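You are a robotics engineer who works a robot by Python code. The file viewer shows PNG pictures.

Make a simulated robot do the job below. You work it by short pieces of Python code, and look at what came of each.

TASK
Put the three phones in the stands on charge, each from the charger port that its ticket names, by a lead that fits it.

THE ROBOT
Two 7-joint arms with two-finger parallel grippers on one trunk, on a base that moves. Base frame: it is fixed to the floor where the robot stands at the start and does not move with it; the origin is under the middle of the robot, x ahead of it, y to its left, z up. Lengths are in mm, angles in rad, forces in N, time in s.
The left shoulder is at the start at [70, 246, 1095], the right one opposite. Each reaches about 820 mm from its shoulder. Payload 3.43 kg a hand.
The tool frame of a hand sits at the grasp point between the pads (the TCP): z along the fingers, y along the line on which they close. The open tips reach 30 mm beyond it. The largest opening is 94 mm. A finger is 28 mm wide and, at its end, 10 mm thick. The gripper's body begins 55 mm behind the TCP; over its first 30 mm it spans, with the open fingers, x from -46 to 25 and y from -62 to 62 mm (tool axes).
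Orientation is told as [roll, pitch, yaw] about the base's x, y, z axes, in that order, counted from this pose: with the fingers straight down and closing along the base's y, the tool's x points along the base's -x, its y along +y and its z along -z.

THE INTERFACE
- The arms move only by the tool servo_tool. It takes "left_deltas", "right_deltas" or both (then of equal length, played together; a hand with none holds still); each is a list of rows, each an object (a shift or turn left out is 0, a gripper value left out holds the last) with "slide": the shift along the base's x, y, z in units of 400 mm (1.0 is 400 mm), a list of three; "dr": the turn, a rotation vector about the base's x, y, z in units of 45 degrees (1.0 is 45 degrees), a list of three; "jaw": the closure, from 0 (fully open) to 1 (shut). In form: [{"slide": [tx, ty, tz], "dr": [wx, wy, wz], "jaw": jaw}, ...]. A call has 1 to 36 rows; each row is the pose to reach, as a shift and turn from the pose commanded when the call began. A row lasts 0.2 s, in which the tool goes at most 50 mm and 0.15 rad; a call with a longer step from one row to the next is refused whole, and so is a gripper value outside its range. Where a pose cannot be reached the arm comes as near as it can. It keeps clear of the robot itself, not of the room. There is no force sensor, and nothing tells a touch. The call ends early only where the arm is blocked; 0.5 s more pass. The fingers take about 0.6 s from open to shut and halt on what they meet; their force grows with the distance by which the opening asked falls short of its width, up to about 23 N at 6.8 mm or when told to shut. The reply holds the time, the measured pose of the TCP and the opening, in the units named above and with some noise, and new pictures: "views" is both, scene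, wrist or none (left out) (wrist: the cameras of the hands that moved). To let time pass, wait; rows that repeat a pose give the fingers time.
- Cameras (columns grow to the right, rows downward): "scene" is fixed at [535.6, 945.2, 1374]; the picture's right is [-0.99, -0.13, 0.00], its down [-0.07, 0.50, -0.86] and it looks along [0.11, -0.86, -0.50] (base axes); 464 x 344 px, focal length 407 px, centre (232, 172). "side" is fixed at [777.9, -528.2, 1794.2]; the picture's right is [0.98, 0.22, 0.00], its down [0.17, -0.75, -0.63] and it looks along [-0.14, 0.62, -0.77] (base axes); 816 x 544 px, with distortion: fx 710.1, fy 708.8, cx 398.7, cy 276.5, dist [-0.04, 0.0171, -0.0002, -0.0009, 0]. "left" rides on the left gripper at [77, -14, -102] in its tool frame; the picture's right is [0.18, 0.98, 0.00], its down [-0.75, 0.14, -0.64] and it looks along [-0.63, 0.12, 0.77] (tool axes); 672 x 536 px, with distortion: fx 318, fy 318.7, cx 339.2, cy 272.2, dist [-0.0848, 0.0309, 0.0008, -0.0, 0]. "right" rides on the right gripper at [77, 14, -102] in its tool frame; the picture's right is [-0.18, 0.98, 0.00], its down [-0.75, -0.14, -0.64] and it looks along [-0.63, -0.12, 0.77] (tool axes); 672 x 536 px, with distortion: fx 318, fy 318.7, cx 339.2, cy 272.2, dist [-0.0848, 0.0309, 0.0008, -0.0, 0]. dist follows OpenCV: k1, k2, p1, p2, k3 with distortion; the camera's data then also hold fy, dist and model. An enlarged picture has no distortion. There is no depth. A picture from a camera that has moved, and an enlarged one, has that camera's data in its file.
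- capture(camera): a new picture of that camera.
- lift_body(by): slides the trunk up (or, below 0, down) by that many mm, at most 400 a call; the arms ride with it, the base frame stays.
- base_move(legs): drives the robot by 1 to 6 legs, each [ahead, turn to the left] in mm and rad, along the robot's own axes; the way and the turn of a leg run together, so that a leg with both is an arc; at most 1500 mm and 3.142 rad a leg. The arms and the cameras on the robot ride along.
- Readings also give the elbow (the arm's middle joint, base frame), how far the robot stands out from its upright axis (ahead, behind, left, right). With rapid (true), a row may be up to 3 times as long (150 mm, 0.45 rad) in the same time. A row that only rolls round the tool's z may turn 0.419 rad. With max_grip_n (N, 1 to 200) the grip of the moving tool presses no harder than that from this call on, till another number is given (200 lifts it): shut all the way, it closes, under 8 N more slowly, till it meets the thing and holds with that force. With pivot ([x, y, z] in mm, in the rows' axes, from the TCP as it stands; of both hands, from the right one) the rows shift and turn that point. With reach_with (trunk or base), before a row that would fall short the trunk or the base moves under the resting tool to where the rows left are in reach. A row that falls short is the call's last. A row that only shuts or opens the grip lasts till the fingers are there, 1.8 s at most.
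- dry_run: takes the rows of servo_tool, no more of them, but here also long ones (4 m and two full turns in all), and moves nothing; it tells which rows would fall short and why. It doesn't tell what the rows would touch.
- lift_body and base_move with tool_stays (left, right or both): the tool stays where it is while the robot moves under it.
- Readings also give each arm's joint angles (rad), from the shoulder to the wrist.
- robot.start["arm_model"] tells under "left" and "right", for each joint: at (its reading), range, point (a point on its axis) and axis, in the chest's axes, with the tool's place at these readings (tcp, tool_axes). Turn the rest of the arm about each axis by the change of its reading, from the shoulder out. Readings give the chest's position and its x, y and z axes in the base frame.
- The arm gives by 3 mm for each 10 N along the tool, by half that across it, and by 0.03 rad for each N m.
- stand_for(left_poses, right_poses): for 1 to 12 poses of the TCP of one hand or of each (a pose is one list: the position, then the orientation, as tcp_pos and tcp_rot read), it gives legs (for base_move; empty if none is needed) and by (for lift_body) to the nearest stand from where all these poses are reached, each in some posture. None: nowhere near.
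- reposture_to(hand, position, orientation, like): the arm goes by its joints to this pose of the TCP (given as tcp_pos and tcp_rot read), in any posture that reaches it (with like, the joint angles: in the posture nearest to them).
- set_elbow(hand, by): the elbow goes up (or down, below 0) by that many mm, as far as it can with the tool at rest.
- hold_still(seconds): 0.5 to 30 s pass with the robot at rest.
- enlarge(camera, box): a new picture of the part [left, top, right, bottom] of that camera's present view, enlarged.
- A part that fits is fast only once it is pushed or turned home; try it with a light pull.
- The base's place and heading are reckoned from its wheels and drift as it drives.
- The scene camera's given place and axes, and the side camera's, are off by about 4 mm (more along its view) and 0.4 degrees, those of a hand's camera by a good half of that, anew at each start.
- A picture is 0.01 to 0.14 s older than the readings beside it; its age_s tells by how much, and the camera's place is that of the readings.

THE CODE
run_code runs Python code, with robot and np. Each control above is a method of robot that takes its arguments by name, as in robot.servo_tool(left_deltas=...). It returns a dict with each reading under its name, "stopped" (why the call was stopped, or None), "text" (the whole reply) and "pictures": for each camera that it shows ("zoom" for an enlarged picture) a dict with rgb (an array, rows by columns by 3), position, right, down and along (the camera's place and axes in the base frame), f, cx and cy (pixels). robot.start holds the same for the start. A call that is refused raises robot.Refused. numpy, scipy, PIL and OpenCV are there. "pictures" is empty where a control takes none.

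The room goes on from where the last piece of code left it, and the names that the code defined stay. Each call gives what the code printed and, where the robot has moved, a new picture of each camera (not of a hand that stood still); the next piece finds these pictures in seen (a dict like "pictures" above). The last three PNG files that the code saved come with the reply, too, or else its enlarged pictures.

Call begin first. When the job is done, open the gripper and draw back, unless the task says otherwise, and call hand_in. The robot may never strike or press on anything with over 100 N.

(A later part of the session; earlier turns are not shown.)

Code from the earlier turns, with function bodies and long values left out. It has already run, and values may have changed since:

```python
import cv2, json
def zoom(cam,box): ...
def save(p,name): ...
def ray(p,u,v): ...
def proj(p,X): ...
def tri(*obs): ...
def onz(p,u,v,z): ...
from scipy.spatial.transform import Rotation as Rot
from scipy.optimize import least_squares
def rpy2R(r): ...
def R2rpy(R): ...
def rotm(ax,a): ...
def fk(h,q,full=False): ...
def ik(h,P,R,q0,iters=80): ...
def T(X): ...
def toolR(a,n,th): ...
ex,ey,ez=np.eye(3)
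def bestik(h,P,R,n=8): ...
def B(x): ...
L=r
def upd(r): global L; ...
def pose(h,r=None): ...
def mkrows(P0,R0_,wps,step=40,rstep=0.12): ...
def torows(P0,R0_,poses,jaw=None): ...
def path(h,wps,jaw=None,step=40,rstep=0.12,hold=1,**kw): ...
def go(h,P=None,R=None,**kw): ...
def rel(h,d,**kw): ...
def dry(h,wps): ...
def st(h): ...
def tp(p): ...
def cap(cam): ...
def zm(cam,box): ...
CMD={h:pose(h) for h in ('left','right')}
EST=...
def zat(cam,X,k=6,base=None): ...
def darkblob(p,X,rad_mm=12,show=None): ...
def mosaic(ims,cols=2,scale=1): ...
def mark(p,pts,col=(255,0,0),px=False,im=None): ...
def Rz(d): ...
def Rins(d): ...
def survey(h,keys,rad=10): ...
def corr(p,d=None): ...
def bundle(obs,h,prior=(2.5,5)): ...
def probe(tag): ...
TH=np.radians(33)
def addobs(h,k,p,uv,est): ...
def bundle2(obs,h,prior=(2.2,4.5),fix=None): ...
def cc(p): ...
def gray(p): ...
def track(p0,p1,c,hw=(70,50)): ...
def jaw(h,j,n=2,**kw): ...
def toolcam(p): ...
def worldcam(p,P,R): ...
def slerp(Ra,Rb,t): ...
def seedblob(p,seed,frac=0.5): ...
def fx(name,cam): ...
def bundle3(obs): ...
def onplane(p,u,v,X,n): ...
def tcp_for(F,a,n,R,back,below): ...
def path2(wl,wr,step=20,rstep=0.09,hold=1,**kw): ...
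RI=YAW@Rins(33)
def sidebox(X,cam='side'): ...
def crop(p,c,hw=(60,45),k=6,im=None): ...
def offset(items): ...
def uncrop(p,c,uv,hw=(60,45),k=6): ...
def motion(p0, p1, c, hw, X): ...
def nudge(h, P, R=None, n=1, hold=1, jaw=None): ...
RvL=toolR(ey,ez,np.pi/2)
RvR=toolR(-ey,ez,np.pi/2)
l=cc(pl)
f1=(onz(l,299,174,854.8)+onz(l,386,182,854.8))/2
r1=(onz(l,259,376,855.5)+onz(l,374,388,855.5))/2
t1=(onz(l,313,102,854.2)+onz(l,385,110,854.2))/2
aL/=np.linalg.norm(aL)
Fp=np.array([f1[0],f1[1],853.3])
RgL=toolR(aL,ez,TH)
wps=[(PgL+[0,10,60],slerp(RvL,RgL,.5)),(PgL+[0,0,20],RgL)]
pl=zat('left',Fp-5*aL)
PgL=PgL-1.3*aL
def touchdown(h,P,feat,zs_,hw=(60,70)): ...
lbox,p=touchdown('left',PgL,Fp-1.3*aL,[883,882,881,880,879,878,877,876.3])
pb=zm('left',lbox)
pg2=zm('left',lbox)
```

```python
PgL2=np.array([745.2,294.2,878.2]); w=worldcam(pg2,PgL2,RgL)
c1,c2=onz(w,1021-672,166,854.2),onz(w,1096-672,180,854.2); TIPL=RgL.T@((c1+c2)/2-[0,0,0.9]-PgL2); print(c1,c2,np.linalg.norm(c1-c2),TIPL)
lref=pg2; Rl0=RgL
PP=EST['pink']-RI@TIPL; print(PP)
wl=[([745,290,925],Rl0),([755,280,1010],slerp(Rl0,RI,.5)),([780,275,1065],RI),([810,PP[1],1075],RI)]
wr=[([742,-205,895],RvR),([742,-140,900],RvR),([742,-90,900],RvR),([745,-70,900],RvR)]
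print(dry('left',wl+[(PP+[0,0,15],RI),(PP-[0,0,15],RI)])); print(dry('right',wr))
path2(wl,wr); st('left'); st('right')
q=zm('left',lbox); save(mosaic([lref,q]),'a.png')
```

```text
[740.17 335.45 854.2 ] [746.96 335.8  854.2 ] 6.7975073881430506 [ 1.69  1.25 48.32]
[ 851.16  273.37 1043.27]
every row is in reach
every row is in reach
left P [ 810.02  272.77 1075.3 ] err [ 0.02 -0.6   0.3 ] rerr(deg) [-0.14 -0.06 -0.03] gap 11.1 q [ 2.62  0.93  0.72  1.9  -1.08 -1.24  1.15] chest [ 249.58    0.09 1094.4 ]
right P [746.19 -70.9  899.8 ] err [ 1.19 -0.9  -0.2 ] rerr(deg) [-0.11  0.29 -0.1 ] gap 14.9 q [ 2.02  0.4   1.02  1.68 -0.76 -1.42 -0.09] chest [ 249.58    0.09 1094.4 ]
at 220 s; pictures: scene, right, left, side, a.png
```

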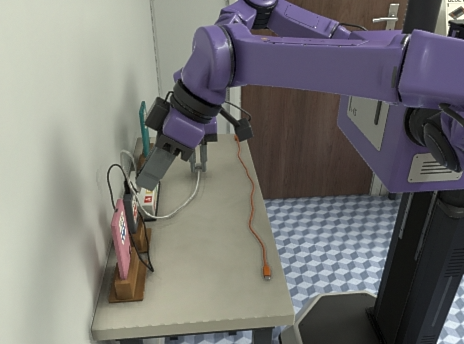

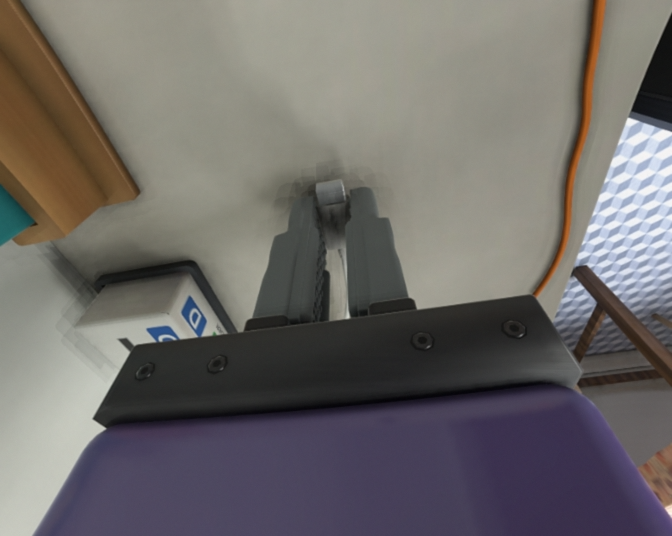

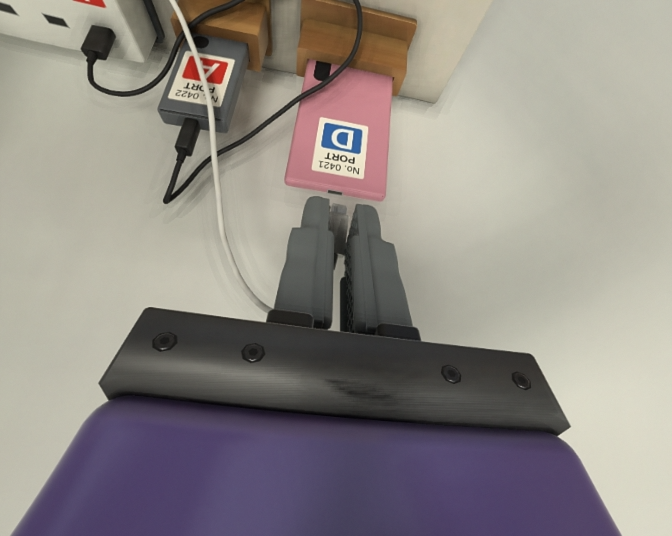

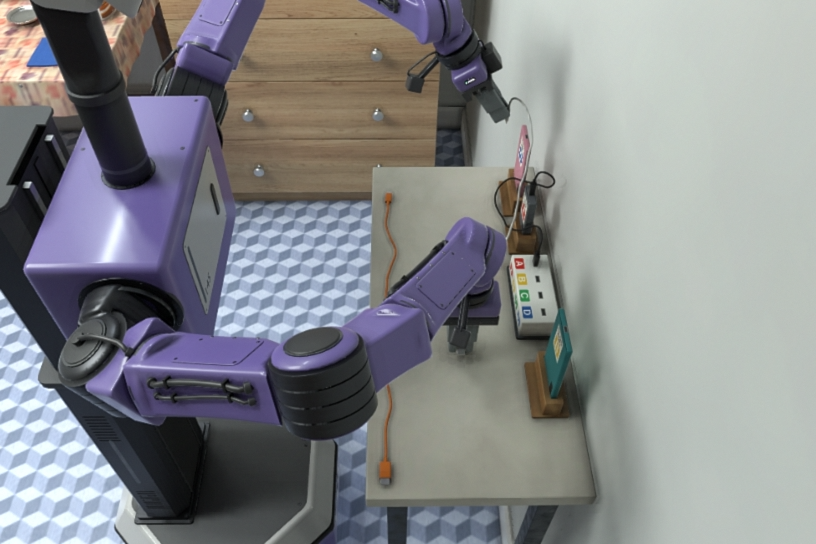

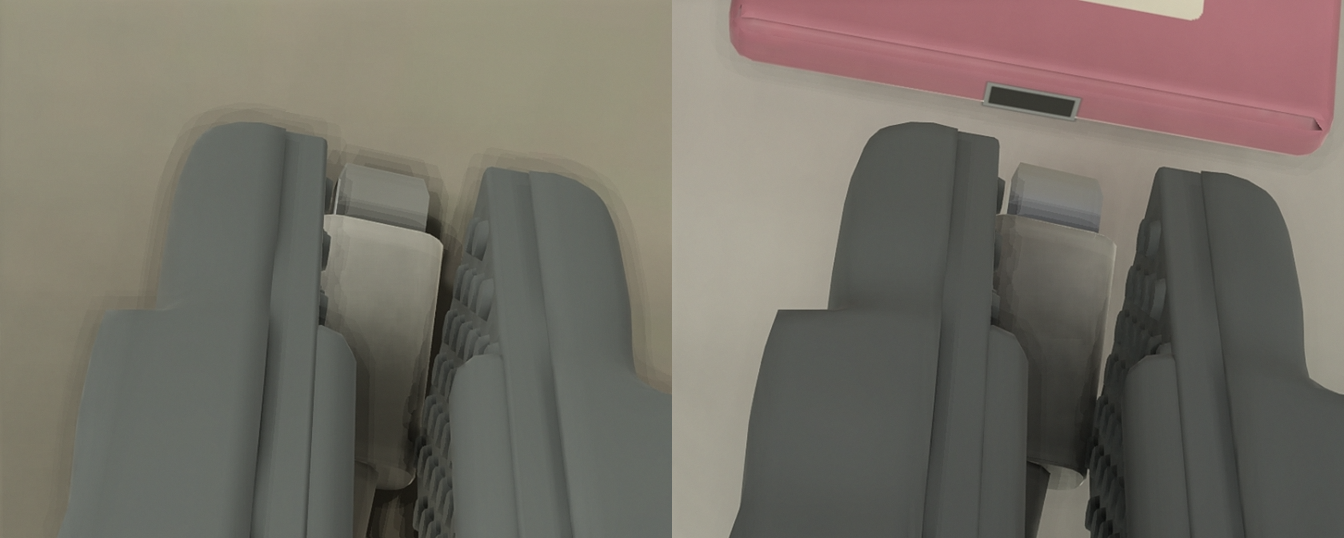

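```python
path('left',[(PP+[-12,0,20],RI),(PP+[0,0,12],RI)],step=10); go('left',PP+[0,0,3.5],step=3); st('left'); upd(robot.hold_still(seconds=0.5))
X=EST['pink']; sbox=sidebox(X); cbox=sidebox(X,'scene'); lb2=[lbox[0],lbox[1]-22,lbox[2],lbox[3]-22]
p=zm('left',lb2); p['L']=L; s=zm('side',sbox); cz=zm('scene',cbox); c=proj(cc(s),X); c2=proj(cc(cz),X)
save(p,'a.png'); save(crop(p,(385,280),hw=(100,70),k=4),'b.png'); save(mosaic([crop(s,c),crop(cz,c2)]),'c.png')
```

```text
left P [ 851.41  273.33 1047.6 ] err [ 0.26 -0.04  0.83] rerr(deg) [-0.19  0.06 -0.17] gap 11.1 q [ 2.47  0.85  0.75  1.76 -1.13 -1.13  1.09] chest [ 249.8    -0.27 1094.8 ]
at 223 s; pictures: scene, left, side, a.png, b.png, c.png
```

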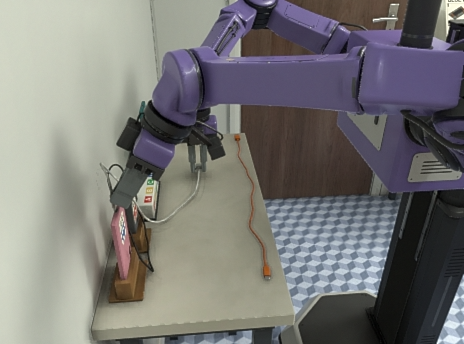

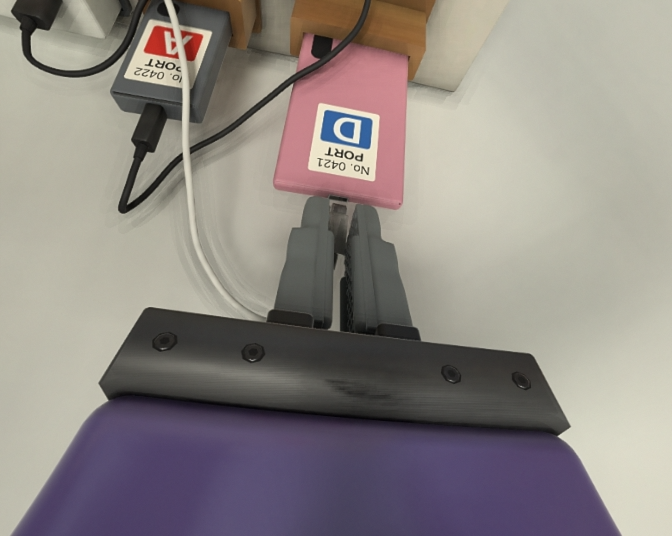

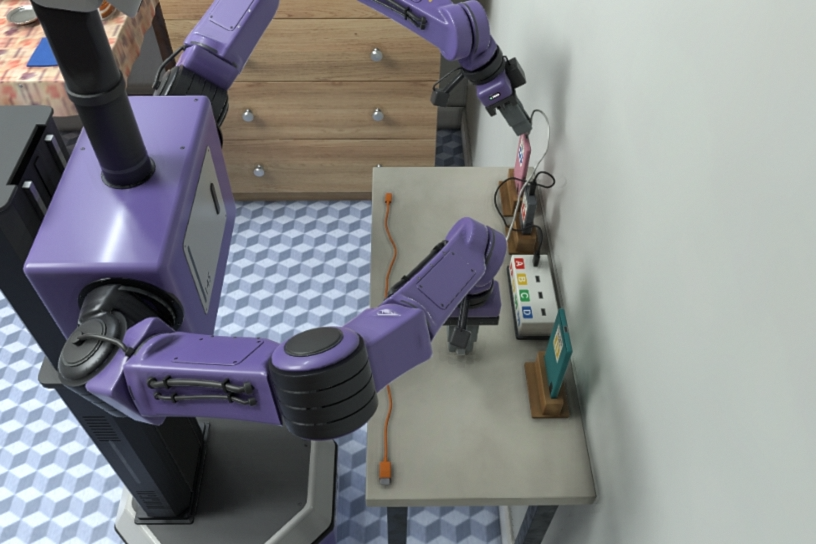

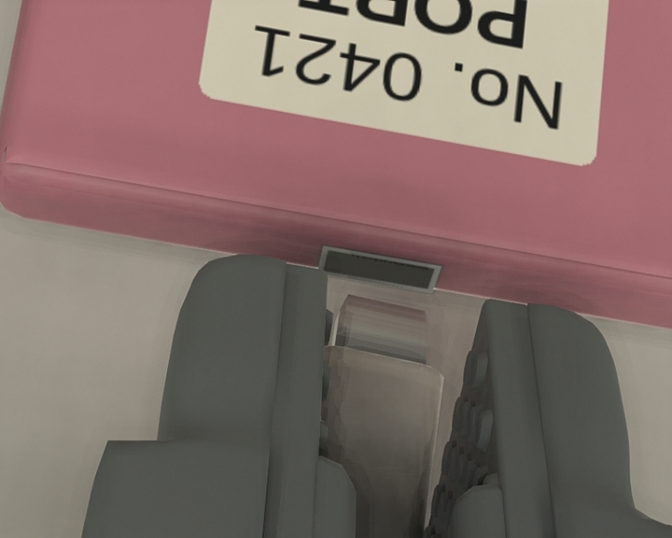

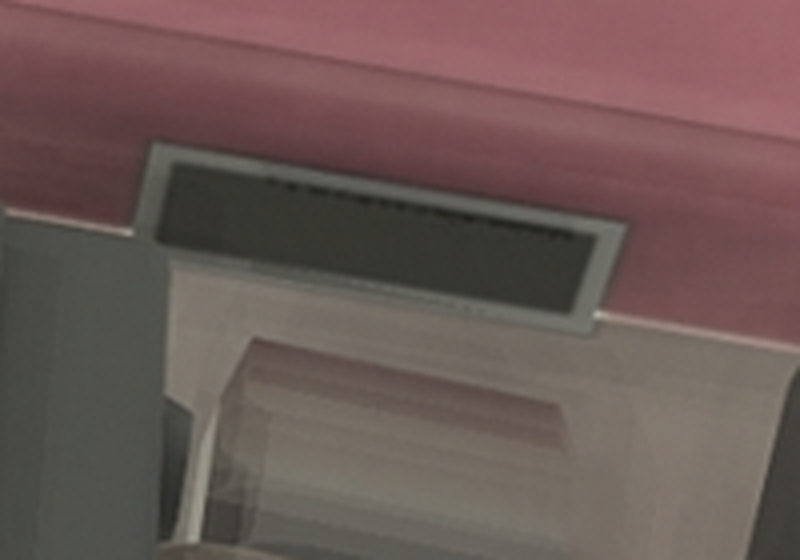

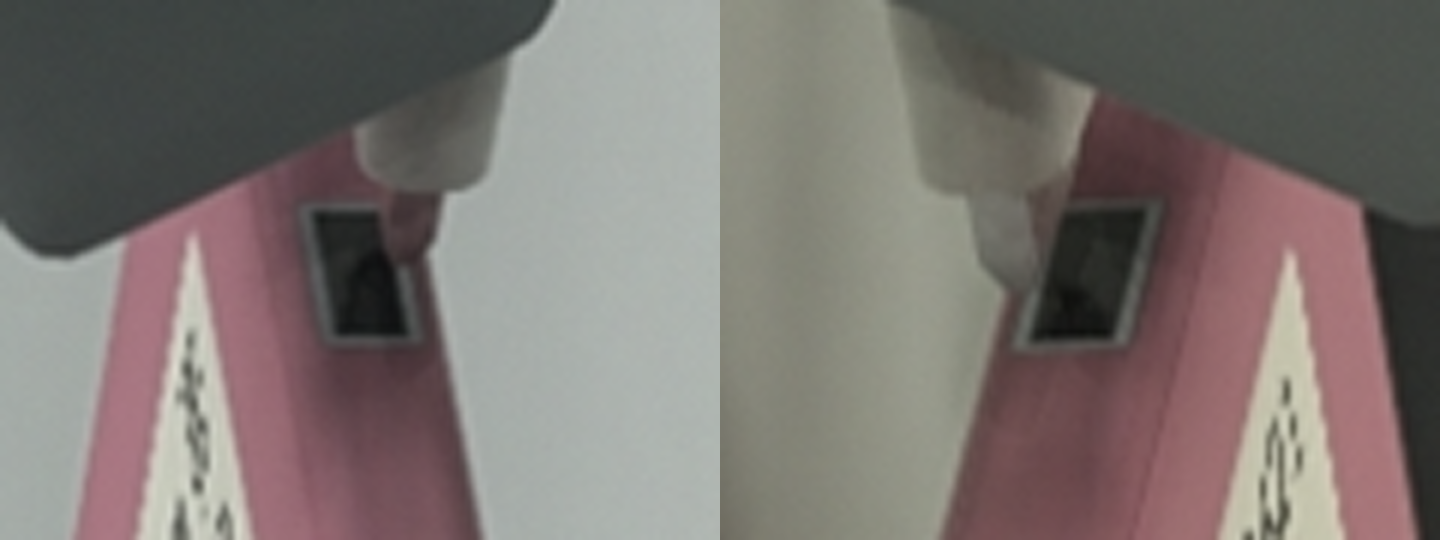

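```python
uc=lambda uv: uncrop(p,(385,280),uv,hw=(100,70),k=4)
d=offset([(p,X,uc((375,238)),X+[-0.6,0,0],uc((406,370))),(s,X,uncrop(s,c,(361,273)),X+[0,-3.4,0],uncrop(s,c,(405,266))),(cz,X,uncrop(cz,c2,(368,276)),X+[0,3.4,0],uncrop(cz,c2,(300,291)))])
q=cc(p)
print([onz(q,*uc(uv),X[2])-onz(q,*uc((375,238)),X[2]) for uv in [(152,141),(629,224),(592,333),(128,252),(173,162),(599,237),(574,313),(157,241)]])
e1,e2=[onplane(q,*uc(uv),X+d,ex) for uv in [(253,338),(559,403)]]; print('tip edge',e2-e1,np.degrees(np.arctan2((e2-e1)[2],(e2-e1)[1])))
# plug outline drawn from the model, for comparison
def plugwire(pic,C,W,Tk,Lt,BW,BT,BL,col=(0,255,0),im=None):
    im=np.ascontiguousarray(pic['rgb'].copy()) if im is None else im
    for (w_,t_,z0,z1) in ((W,Tk,0,Lt),(BW,BT,Lt,Lt+BL)):
        pts_=[C+[-t_/2,-w_/2,z0],C+[-t_/2,w_/2,z0],C+[-t_/2,w_/2,z1],C+[-t_/2,-w_/2,z1]]
        cv2.polylines(im,[np.round(proj(pic,pts_)*16).astype(np.int32)],True,col,1,cv2.LINE_AA,4)
    return im
Xs=X+d; sh=uc((375,238))-proj(q,X); q2=dict(q); q2['cx']=q['cx']+sh[0]; q2['cy']=q['cy']+sh[1]
save(crop(q2,(385,400),hw=(110,130),k=3,im=plugwire(q2,Xs,8.3,2.6,7,12,3,22)),'a.png')
save(mark(cc(s),[X+[d[0],d[1],k] for k in (0,10,25,33,40)]),'b.png'); save(mark(cc(cz),[X+[d[0],d[1],k] for k in (0,10,25,33,40)]),'c.png')
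```

```text
offset [1.72 1.14 2.51] res px [-0.11 -0.1   0.68 -0.62  0.51  0.28]
[array([-2.46, -5.42,  0.  ]), array([-2.46,  5.45,  0.  ]), array([2.5 , 5.47, 0.  ]), array([ 2.46, -5.4 ,  0.  ]), array([-1.74, -4.86,  0.  ]), array([-1.7 ,  4.89,  0.  ]), array([1.76, 4.91, 0.  ]), array([ 1.76, -4.81,  0.  ])]
tip edge [0.   7.09 0.32] 2.552452802438138
at 223 s; pictures: a.png, b.png, c.png
```

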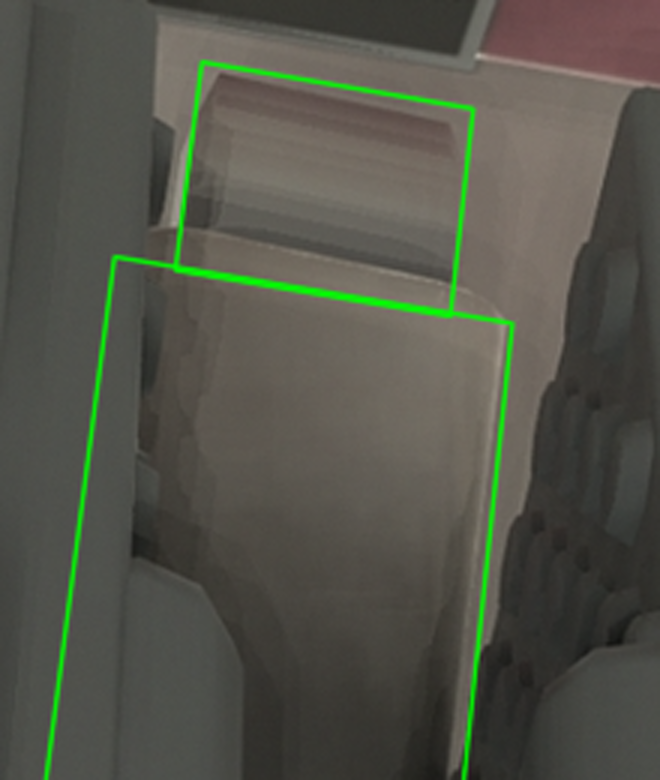

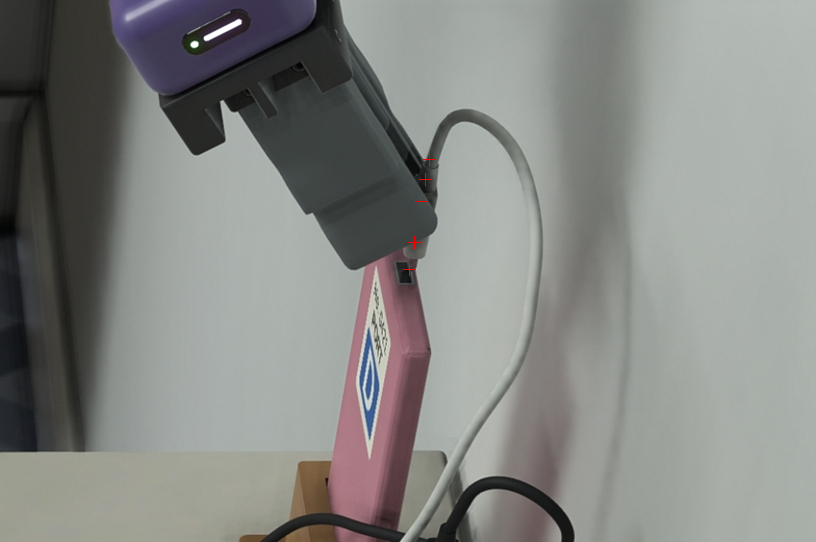

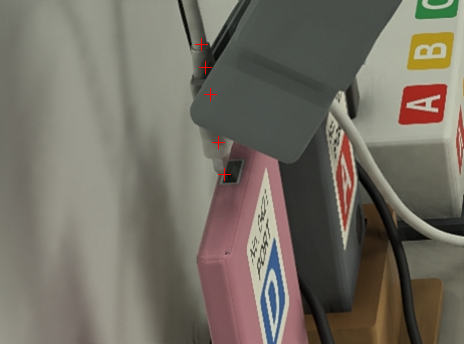

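```python
from scipy.ndimage import map_coordinates, gaussian_filter
def edgefit(img,a_,b_,hw=4,n=40,sig=1.0):
    a_=np.array(a_,float); b_=np.array(b_,float); t=(b_-a_)/np.linalg.norm(b_-a_); nr=np.array([-t[1],t[0]])
    ch=[gaussian_filter(img[...,i].astype(float),sig) for i in range(3)]; ss=np.arange(-hw,hw+.01,0.1); pts_=[]
    prof=[]
    for f in np.linspace(0,1,n):
        c_=a_+(b_-a_)*f; xy=c_[None]+ss[:,None]*nr
        prof.append(np.stack([np.gradient(map_coordinates(g,[xy[:,1],xy[:,0]],order=3)) for g in ch]))
    prof=np.array(prof); mean=prof.mean(0); k0=np.linalg.norm(mean,axis=0).argmax(); dirc=mean[:,k0]
    off=np.array([ss[np.argmax(dirc@pr__)] for pr__ in prof]); f=np.linspace(0,1,n)
    co=np.polyfit(f,off,1)
    for _ in range(3):
        ok=np.abs(off-np.polyval(co,f))<max(0.5,1.5*np.median(np.abs(off-np.polyval(co,f)))); co=np.polyfit(f[ok],off[ok],1)
    A_,B_=a_+nr*co[1],b_+nr*(co[0]+co[1]); return A_,B_,np.degrees(np.arctan2(*(B_-A_)[::-1]))
for nm,img,dy in (('table',lref['rgb'],0),('now',p['rgb'],130)):
    print(nm,'tip',edgefit(img,(354,166+dy),(420,179+dy)),'\n front',edgefit(img,(338,216+dy),(422,231+dy)),'\n side',edgefit(img,(442,255+dy),(428,380+dy)))
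print('before',edgefit(pb['rgb'],(330,165),(398,176)),edgefit(pb['rgb'],(312,214),(402,227)),edgefit(pb['rgb'],(424,250),(410,390)))
def ang(pic,X0,X1): u=proj(pic,[X0,X1]); return np.degrees(np.arctan2(*(u[1]-u[0])[::-1]))
print('model tip',ang(q,Xs+[-.6,-3,0],Xs+[-.6,3,0]),'front',ang(q,Xs+[-3.2,-4,7],Xs+[-3.2,4,7]),'side',ang(q,Xs+[-1,6,8],Xs+[-1,6,20]))
```

```text
table tip (array([354.44, 163.76]), array([420.23, 177.85]), np.float64(12.09136448640648)) 
 front (array([338.36, 213.97]), array([421.96, 231.23]), np.float64(11.666798555738865)) 
 side (array([441.94, 254.99]), array([426.75, 379.86]), np.float64(96.93243462540282))
now tip (array([354.16, 295.18]), array([419.88, 309.59]), np.float64(12.370471836513783)) 
 front (array([338.17, 345.04]), array([421.66, 362.93]), np.float64(12.094089197745738)) 
 side (array([439.72, 384.74]), array([425.25, 509.69]), np.float64(96.6081430524204))
before (array([330.5 , 161.89]), array([398.47, 173.11]), np.float64(9.376592817263687)) (array([312.28, 212.04]), array([402.13, 226.12]), np.float64(8.907124765685184)) (array([423.7 , 249.97]), array([410.43, 390.04]), np.float64(95.41217972812758))
model tip 9.7498237156534 front 9.5632456932952 side 96.08788588228009
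at 223 s; pictures: none, as the robot has not moved
```

```python
def fitrot(pic,C,segs):
    def res(x):
        R=Rot.from_rotvec([x[0],0,x[1]],degrees=True).as_matrix()
        return [((ang(pic,C+R@np.array(a_,float),C+R@np.array(b_,float))-m_+90)%180-90)*w_ for a_,b_,m_,w_ in segs]
    s_=least_squares(res,[0,0]); print('tilt about u, yaw',s_.x,s_.fun); return Rot.from_rotvec([s_.x[0],0,s_.x[1]],degrees=True).as_matrix()
Rerr=fitrot(q,Xs,[([-.6,-3,0],[-.6,3,0],12.37,1),([-3.2,-4,7],[-3.2,4,7],12.09,1),([-1,6,8],[-1,6,20],96.61,1.5)])
Rc=slerp(np.eye(3),Rerr.T,0.9)
tipw=CMD['left'][0]+CMD['left'][1]@TIPL
Rn=Rc@CMD['left'][1]; newtip=tipw-d+[0,0,4]; 
nudge('left',CMD['left'][0]+[0,0,2]); nudge('left',newtip-Rn@TIPL,Rn,n=3,hold=2); st('left')
p=zm('left',lb2); p['L']=L; s=zm('side',sbox); cz=zm('scene',cbox)
save(p,'a.png'); save(crop(p,(385,280),hw=(100,70),k=4),'b.png'); save(mosaic([crop(s,c),crop(cz,c2)]),'c.png')
```

```text
tilt about u, yaw [ 0.47 -4.3 ] [ 0.01 -0.01  0.  ]
left P [ 850.03  270.47 1047.7 ] err [ 0.47 -0.39 -0.57] rerr(deg) [ 0.33 -0.05 -0.08] gap 11.1 q [ 2.49  0.81  0.73  1.77 -1.13 -1.15  1.19] chest [ 249.76   -0.46 1094.8 ]
at 225 s; pictures: scene, left, side, a.png, b.png, c.png
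```

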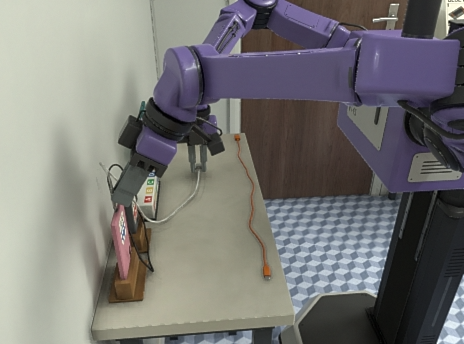

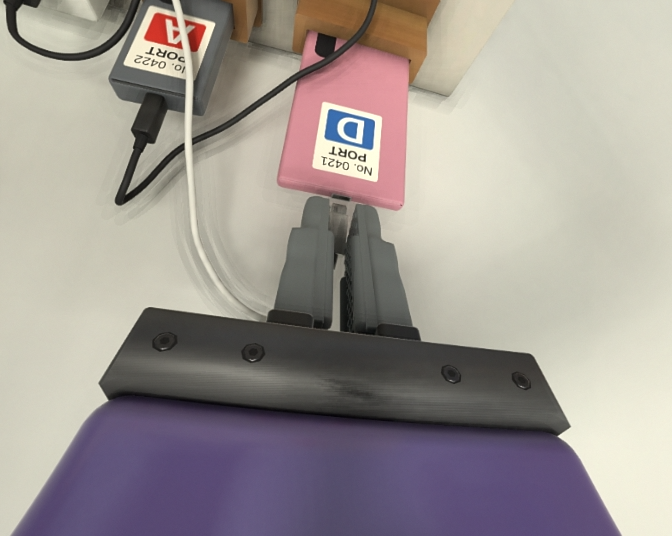

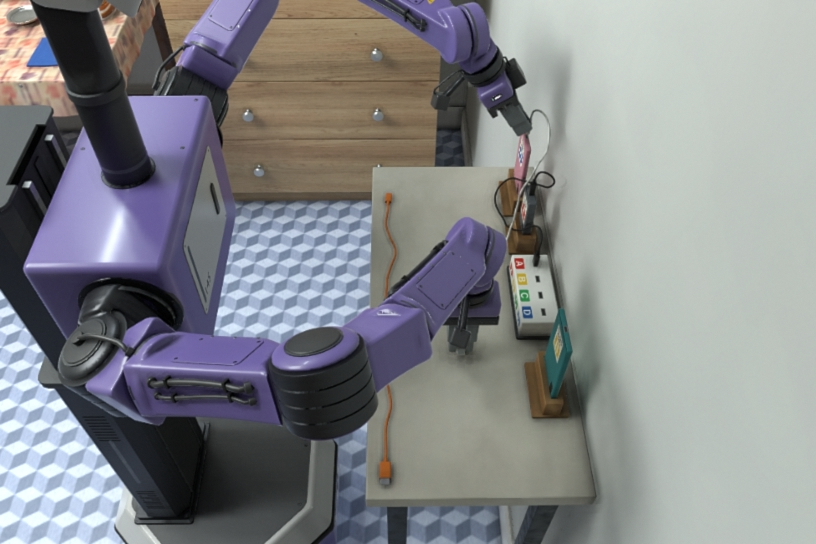

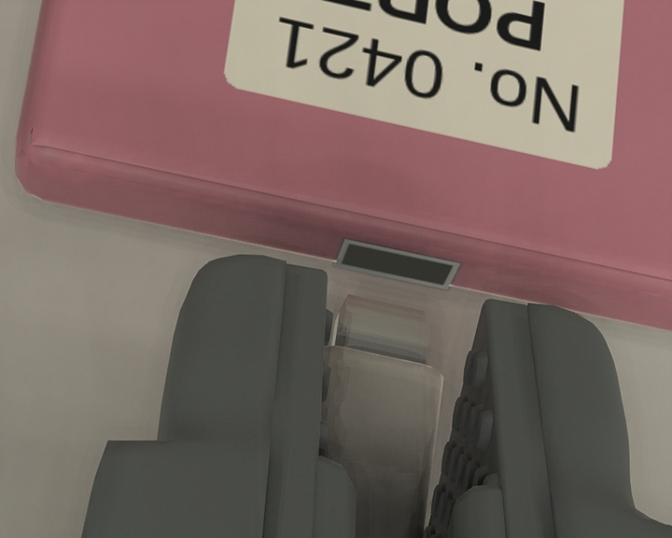

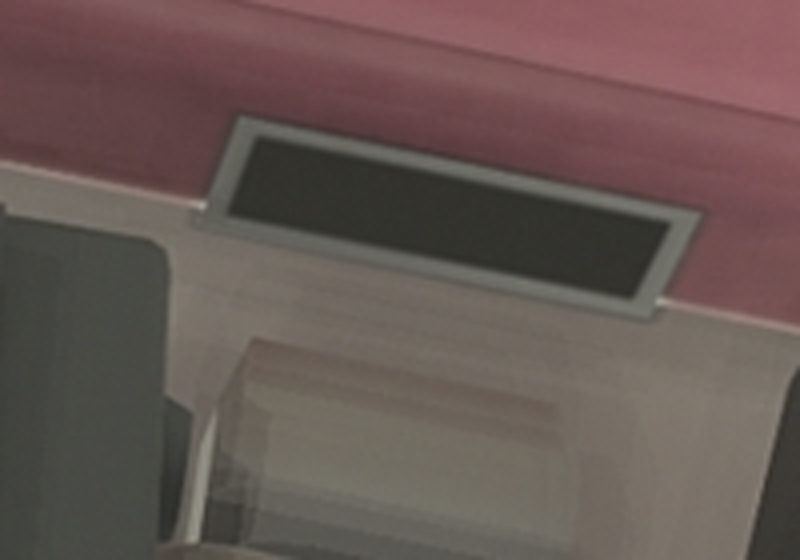

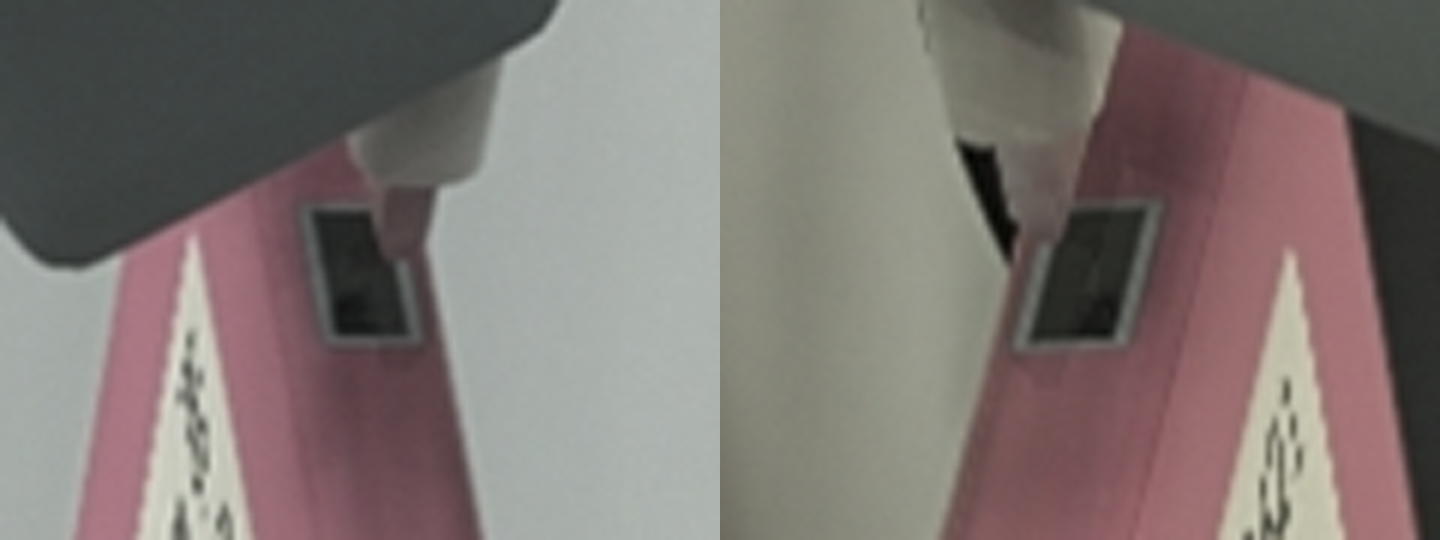

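```python
d=offset([(p,X,uc((447,217)),X+[-0.6,0,0],uc((406,370))),(s,X,uncrop(s,c,(361,273)),X+[0,-3.4,0],uncrop(s,c,(398,259))),(cz,X,uncrop(cz,c2,(368,276)),X+[0,3.4,0],uncrop(cz,c2,(322,243)))])
P0=CMD['left'][0]-d; p0=p; d0=d
nudge('left',P0+[0,0,1.5],hold=2); st('left')
def look3(h,box,wc):
    global p,s,cz
    p=zm(h,box); p['L']=L; s=zm('side',sbox); cz=zm('scene',cbox)
    save(crop(p,wc,hw=(100,70),k=4),'b.png'); save(mosaic([crop(s,c),crop(cz,c2)]),'c.png')
look3('left',lb2,(385,280))
```

```text
offset [ 0.87 -0.47  3.94] res px [ 0.1   0.05  0.36  0.27  0.31 -0.11]
left P [ 849.43  271.43 1045.3 ] err [ 0.74  0.1  -0.53] rerr(deg) [ 0.33 -0.05 -0.02] gap 11.1 q [ 2.49  0.81  0.72  1.77 -1.14 -1.14  1.19] chest [ 249.8    -0.27 1094.8 ]
at 226 s; pictures: scene, side, b.png, c.png
```

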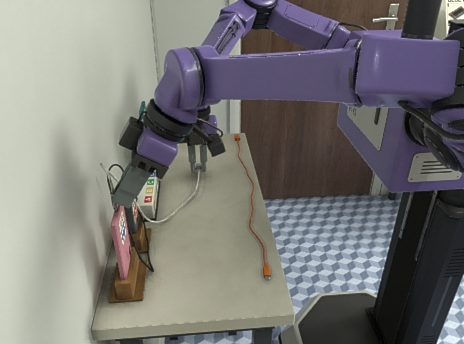

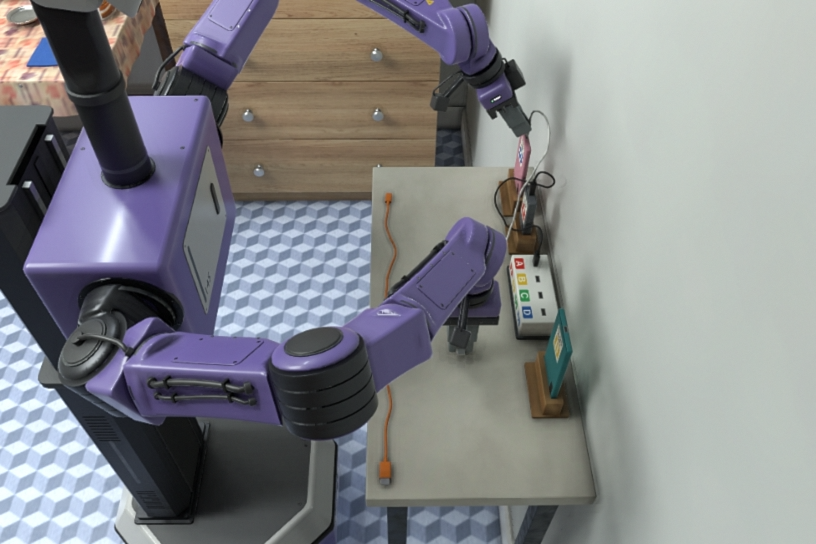

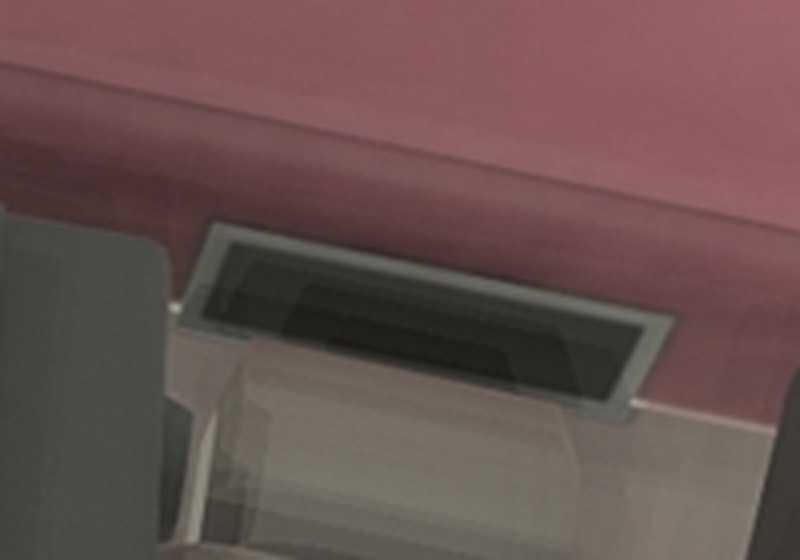

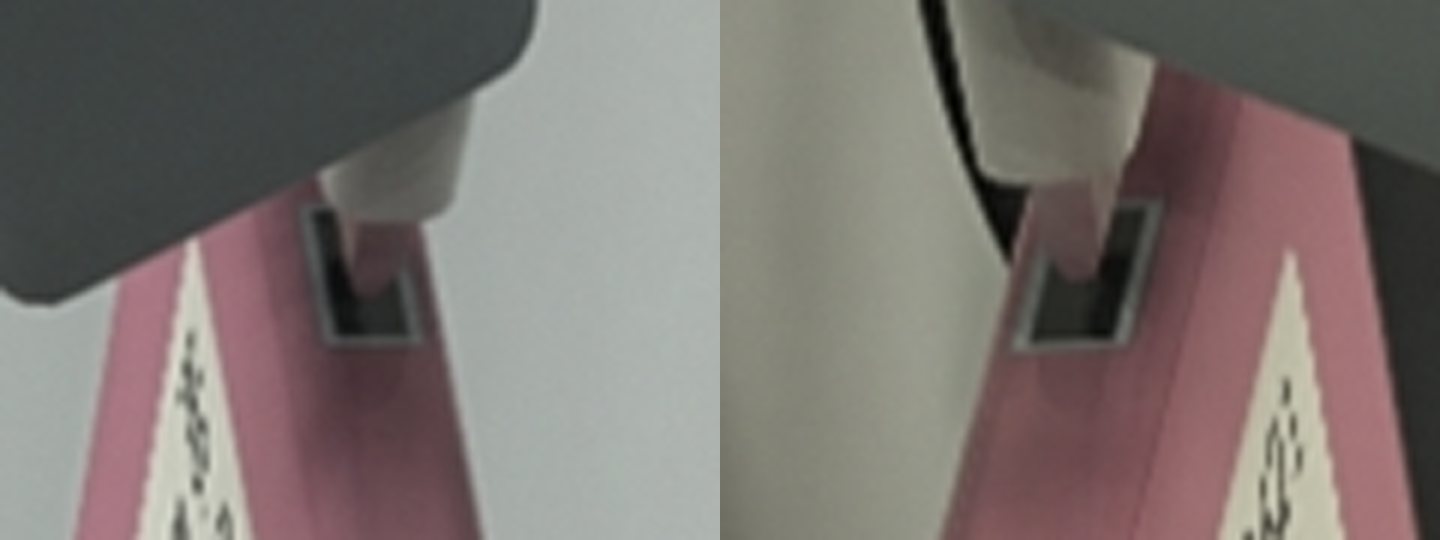

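```python
d=offset([(p,X,uc((423,322)),X+[-0.6,0,0],uc((406,370))),(s,X,uncrop(s,c,(361,273)),X+[0,-3.4,0],uncrop(s,c,(370,297))),(cz,X,uncrop(cz,c2,(368,276)),X+[0,3.4,0],uncrop(cz,c2,(357,279)))])
P0=CMD['left'][0]-d; p0=p; sr=s; ims=[]; ims2=[]
def pushlog(h,box,hs,featpx,feathw,featX,wc,maxlag,lat=(0,0)):
    global p,s
    for hgt in hs:
        nudge(h,P0+[lat[0],lat[1],hgt]); p=zm(h,box); s=zm('side',sbox)
        m,sc=motion(p0,p,featpx,feathw,featX); dep=d[2]+m[1]
        print(hgt,'true',round(dep,2),'lag',round(dep-hgt,1),m,round(sc,2),pose(h)[0],L[h+'_tcp_rot'],L[h+'_finger_gap'])
        ims.append(crop(p,wc,hw=(100,70),k=2)); ims2.append(crop(s,c,hw=(50,35),k=4))
        if dep-hgt>maxlag: break
    save(mosaic(ims,cols=4),'a.png'); save(mosaic(ims2,cols=4),'b.png'); save(p,'c.png')
pushlog('left',lb2,(0,-1.5,-3,-4.5),(490,120),(100,45),X+[-4.5,10,-12],(385,320),2.5)
```

```text
offset [-0.28 -0.42  1.82] res px [-0.18  0.01  0.06 -0.46  0.21  0.46]
0 true 1.05 lag 1.0 [ 0.74 -0.77] 0.98 [ 849.19  271.28 1045.2 ] [-0.002, -0.577, 0.292] 11.1
-1.5 true -0.02 lag 1.5 [ 1.06 -1.84] 0.98 [ 849.78  272.48 1044.3 ] [-0.003, -0.577, 0.291] 11.1
-3 true -0.57 lag 2.4 [ 1.03 -2.39] 0.98 [ 849.58  271.6  1042.1 ] [-0.002, -0.58, 0.291] 11.1
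-4.5 true -1.14 lag 3.4 [ 0.98 -2.96] 0.97 [ 849.14  271.49 1041.6 ] [-0.003, -0.583, 0.291] 11.1
at 228 s; pictures: scene, left, side, a.png, b.png, c.png
```

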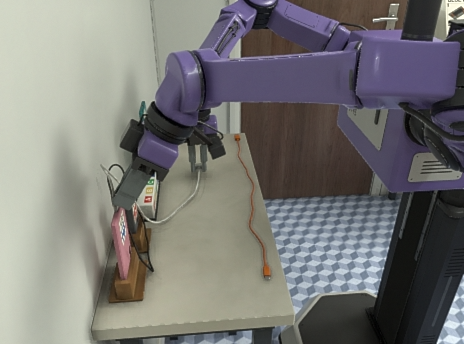

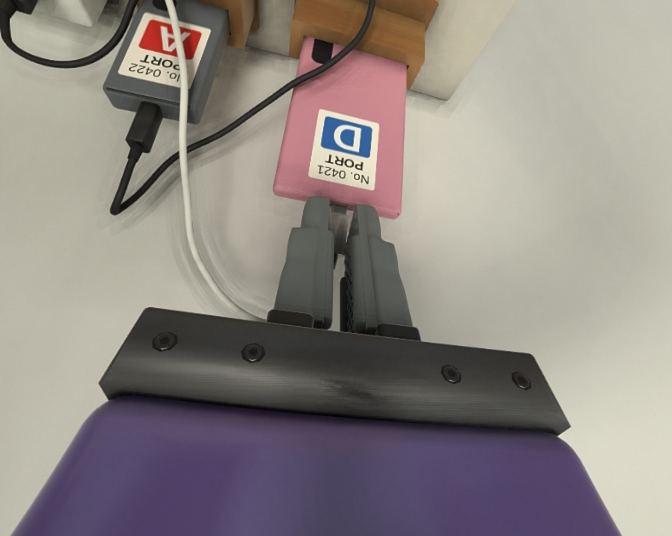

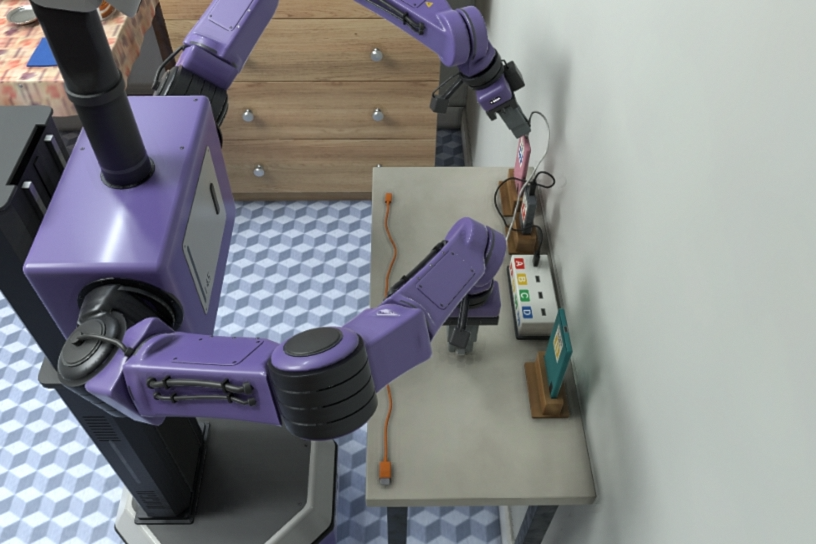

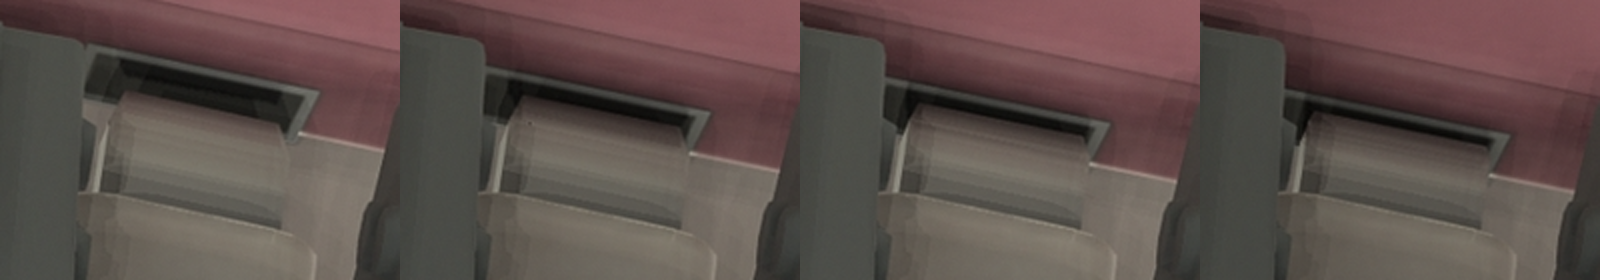

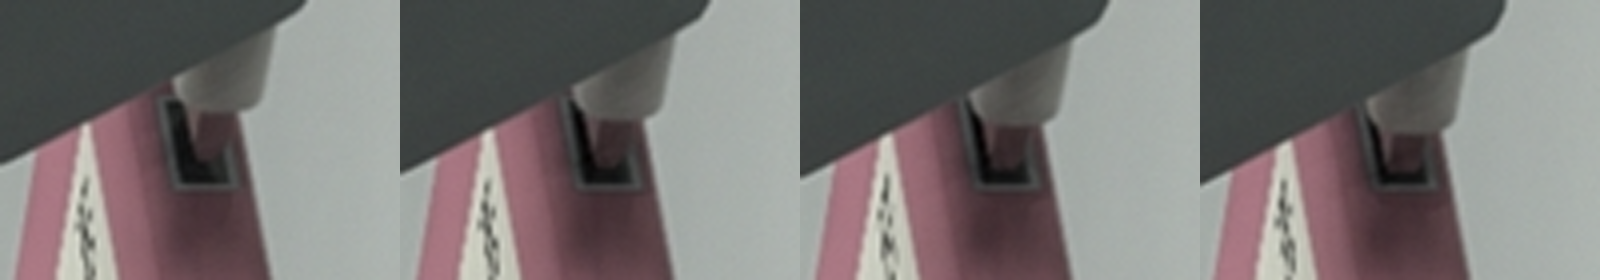

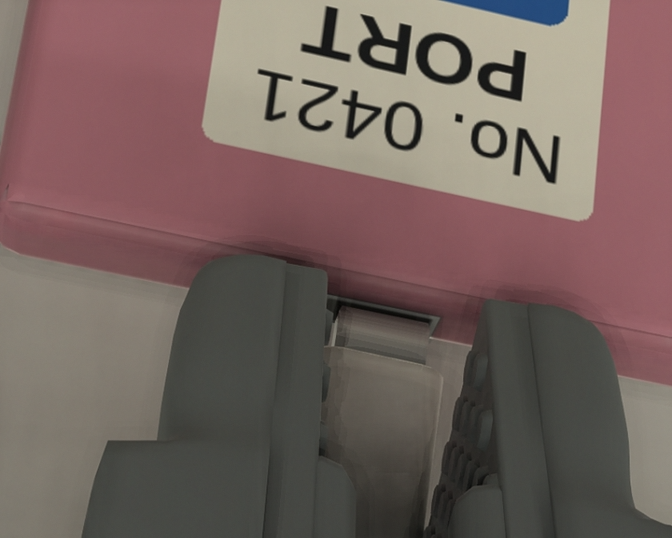

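```python
ims=[]; ims2=[]
pushlog('left',lb2,(-6,-7.5,-9,-10.5,-12,-13.5),(490,120),(100,45),X+[-4.5,10,-12],(385,340),6.5,lat=(0,-0.5))
```

```text
-6 true -1.97 lag 4.0 [ 0.78 -3.78] 0.96 [ 848.59  271.32 1041.2 ] [-0.001, -0.584, 0.291] 11.1
-7.5 true -2.66 lag 4.8 [ 0.51 -4.48] 0.97 [ 849.36  271.55 1040.3 ] [-0.008, -0.585, 0.299] 11.1
-9 true -3.25 lag 5.8 [ 0.29 -5.06] 0.96 [ 848.37  271.26 1039.9 ] [-0.011, -0.588, 0.298] 11.1
-10.5 true -6.28 lag 4.2 [ 0.04 -8.1 ] 0.94 [ 848.28  272.21 1036.6 ] [-0.012, -0.584, 0.299] 11.1
-12 true -6.71 lag 5.3 [ 0.05 -8.53] 0.94 [ 848.21  272.33 1036.3 ] [-0.012, -0.587, 0.298] 11.1
-13.5 true -6.76 lag 6.7 [ 0.09 -8.58] 0.93 [ 848.42  272.38 1036.1 ] [-0.013, -0.587, 0.298] 11.1
at 231 s; pictures: scene, left, side, a.png, b.png, c.png
```

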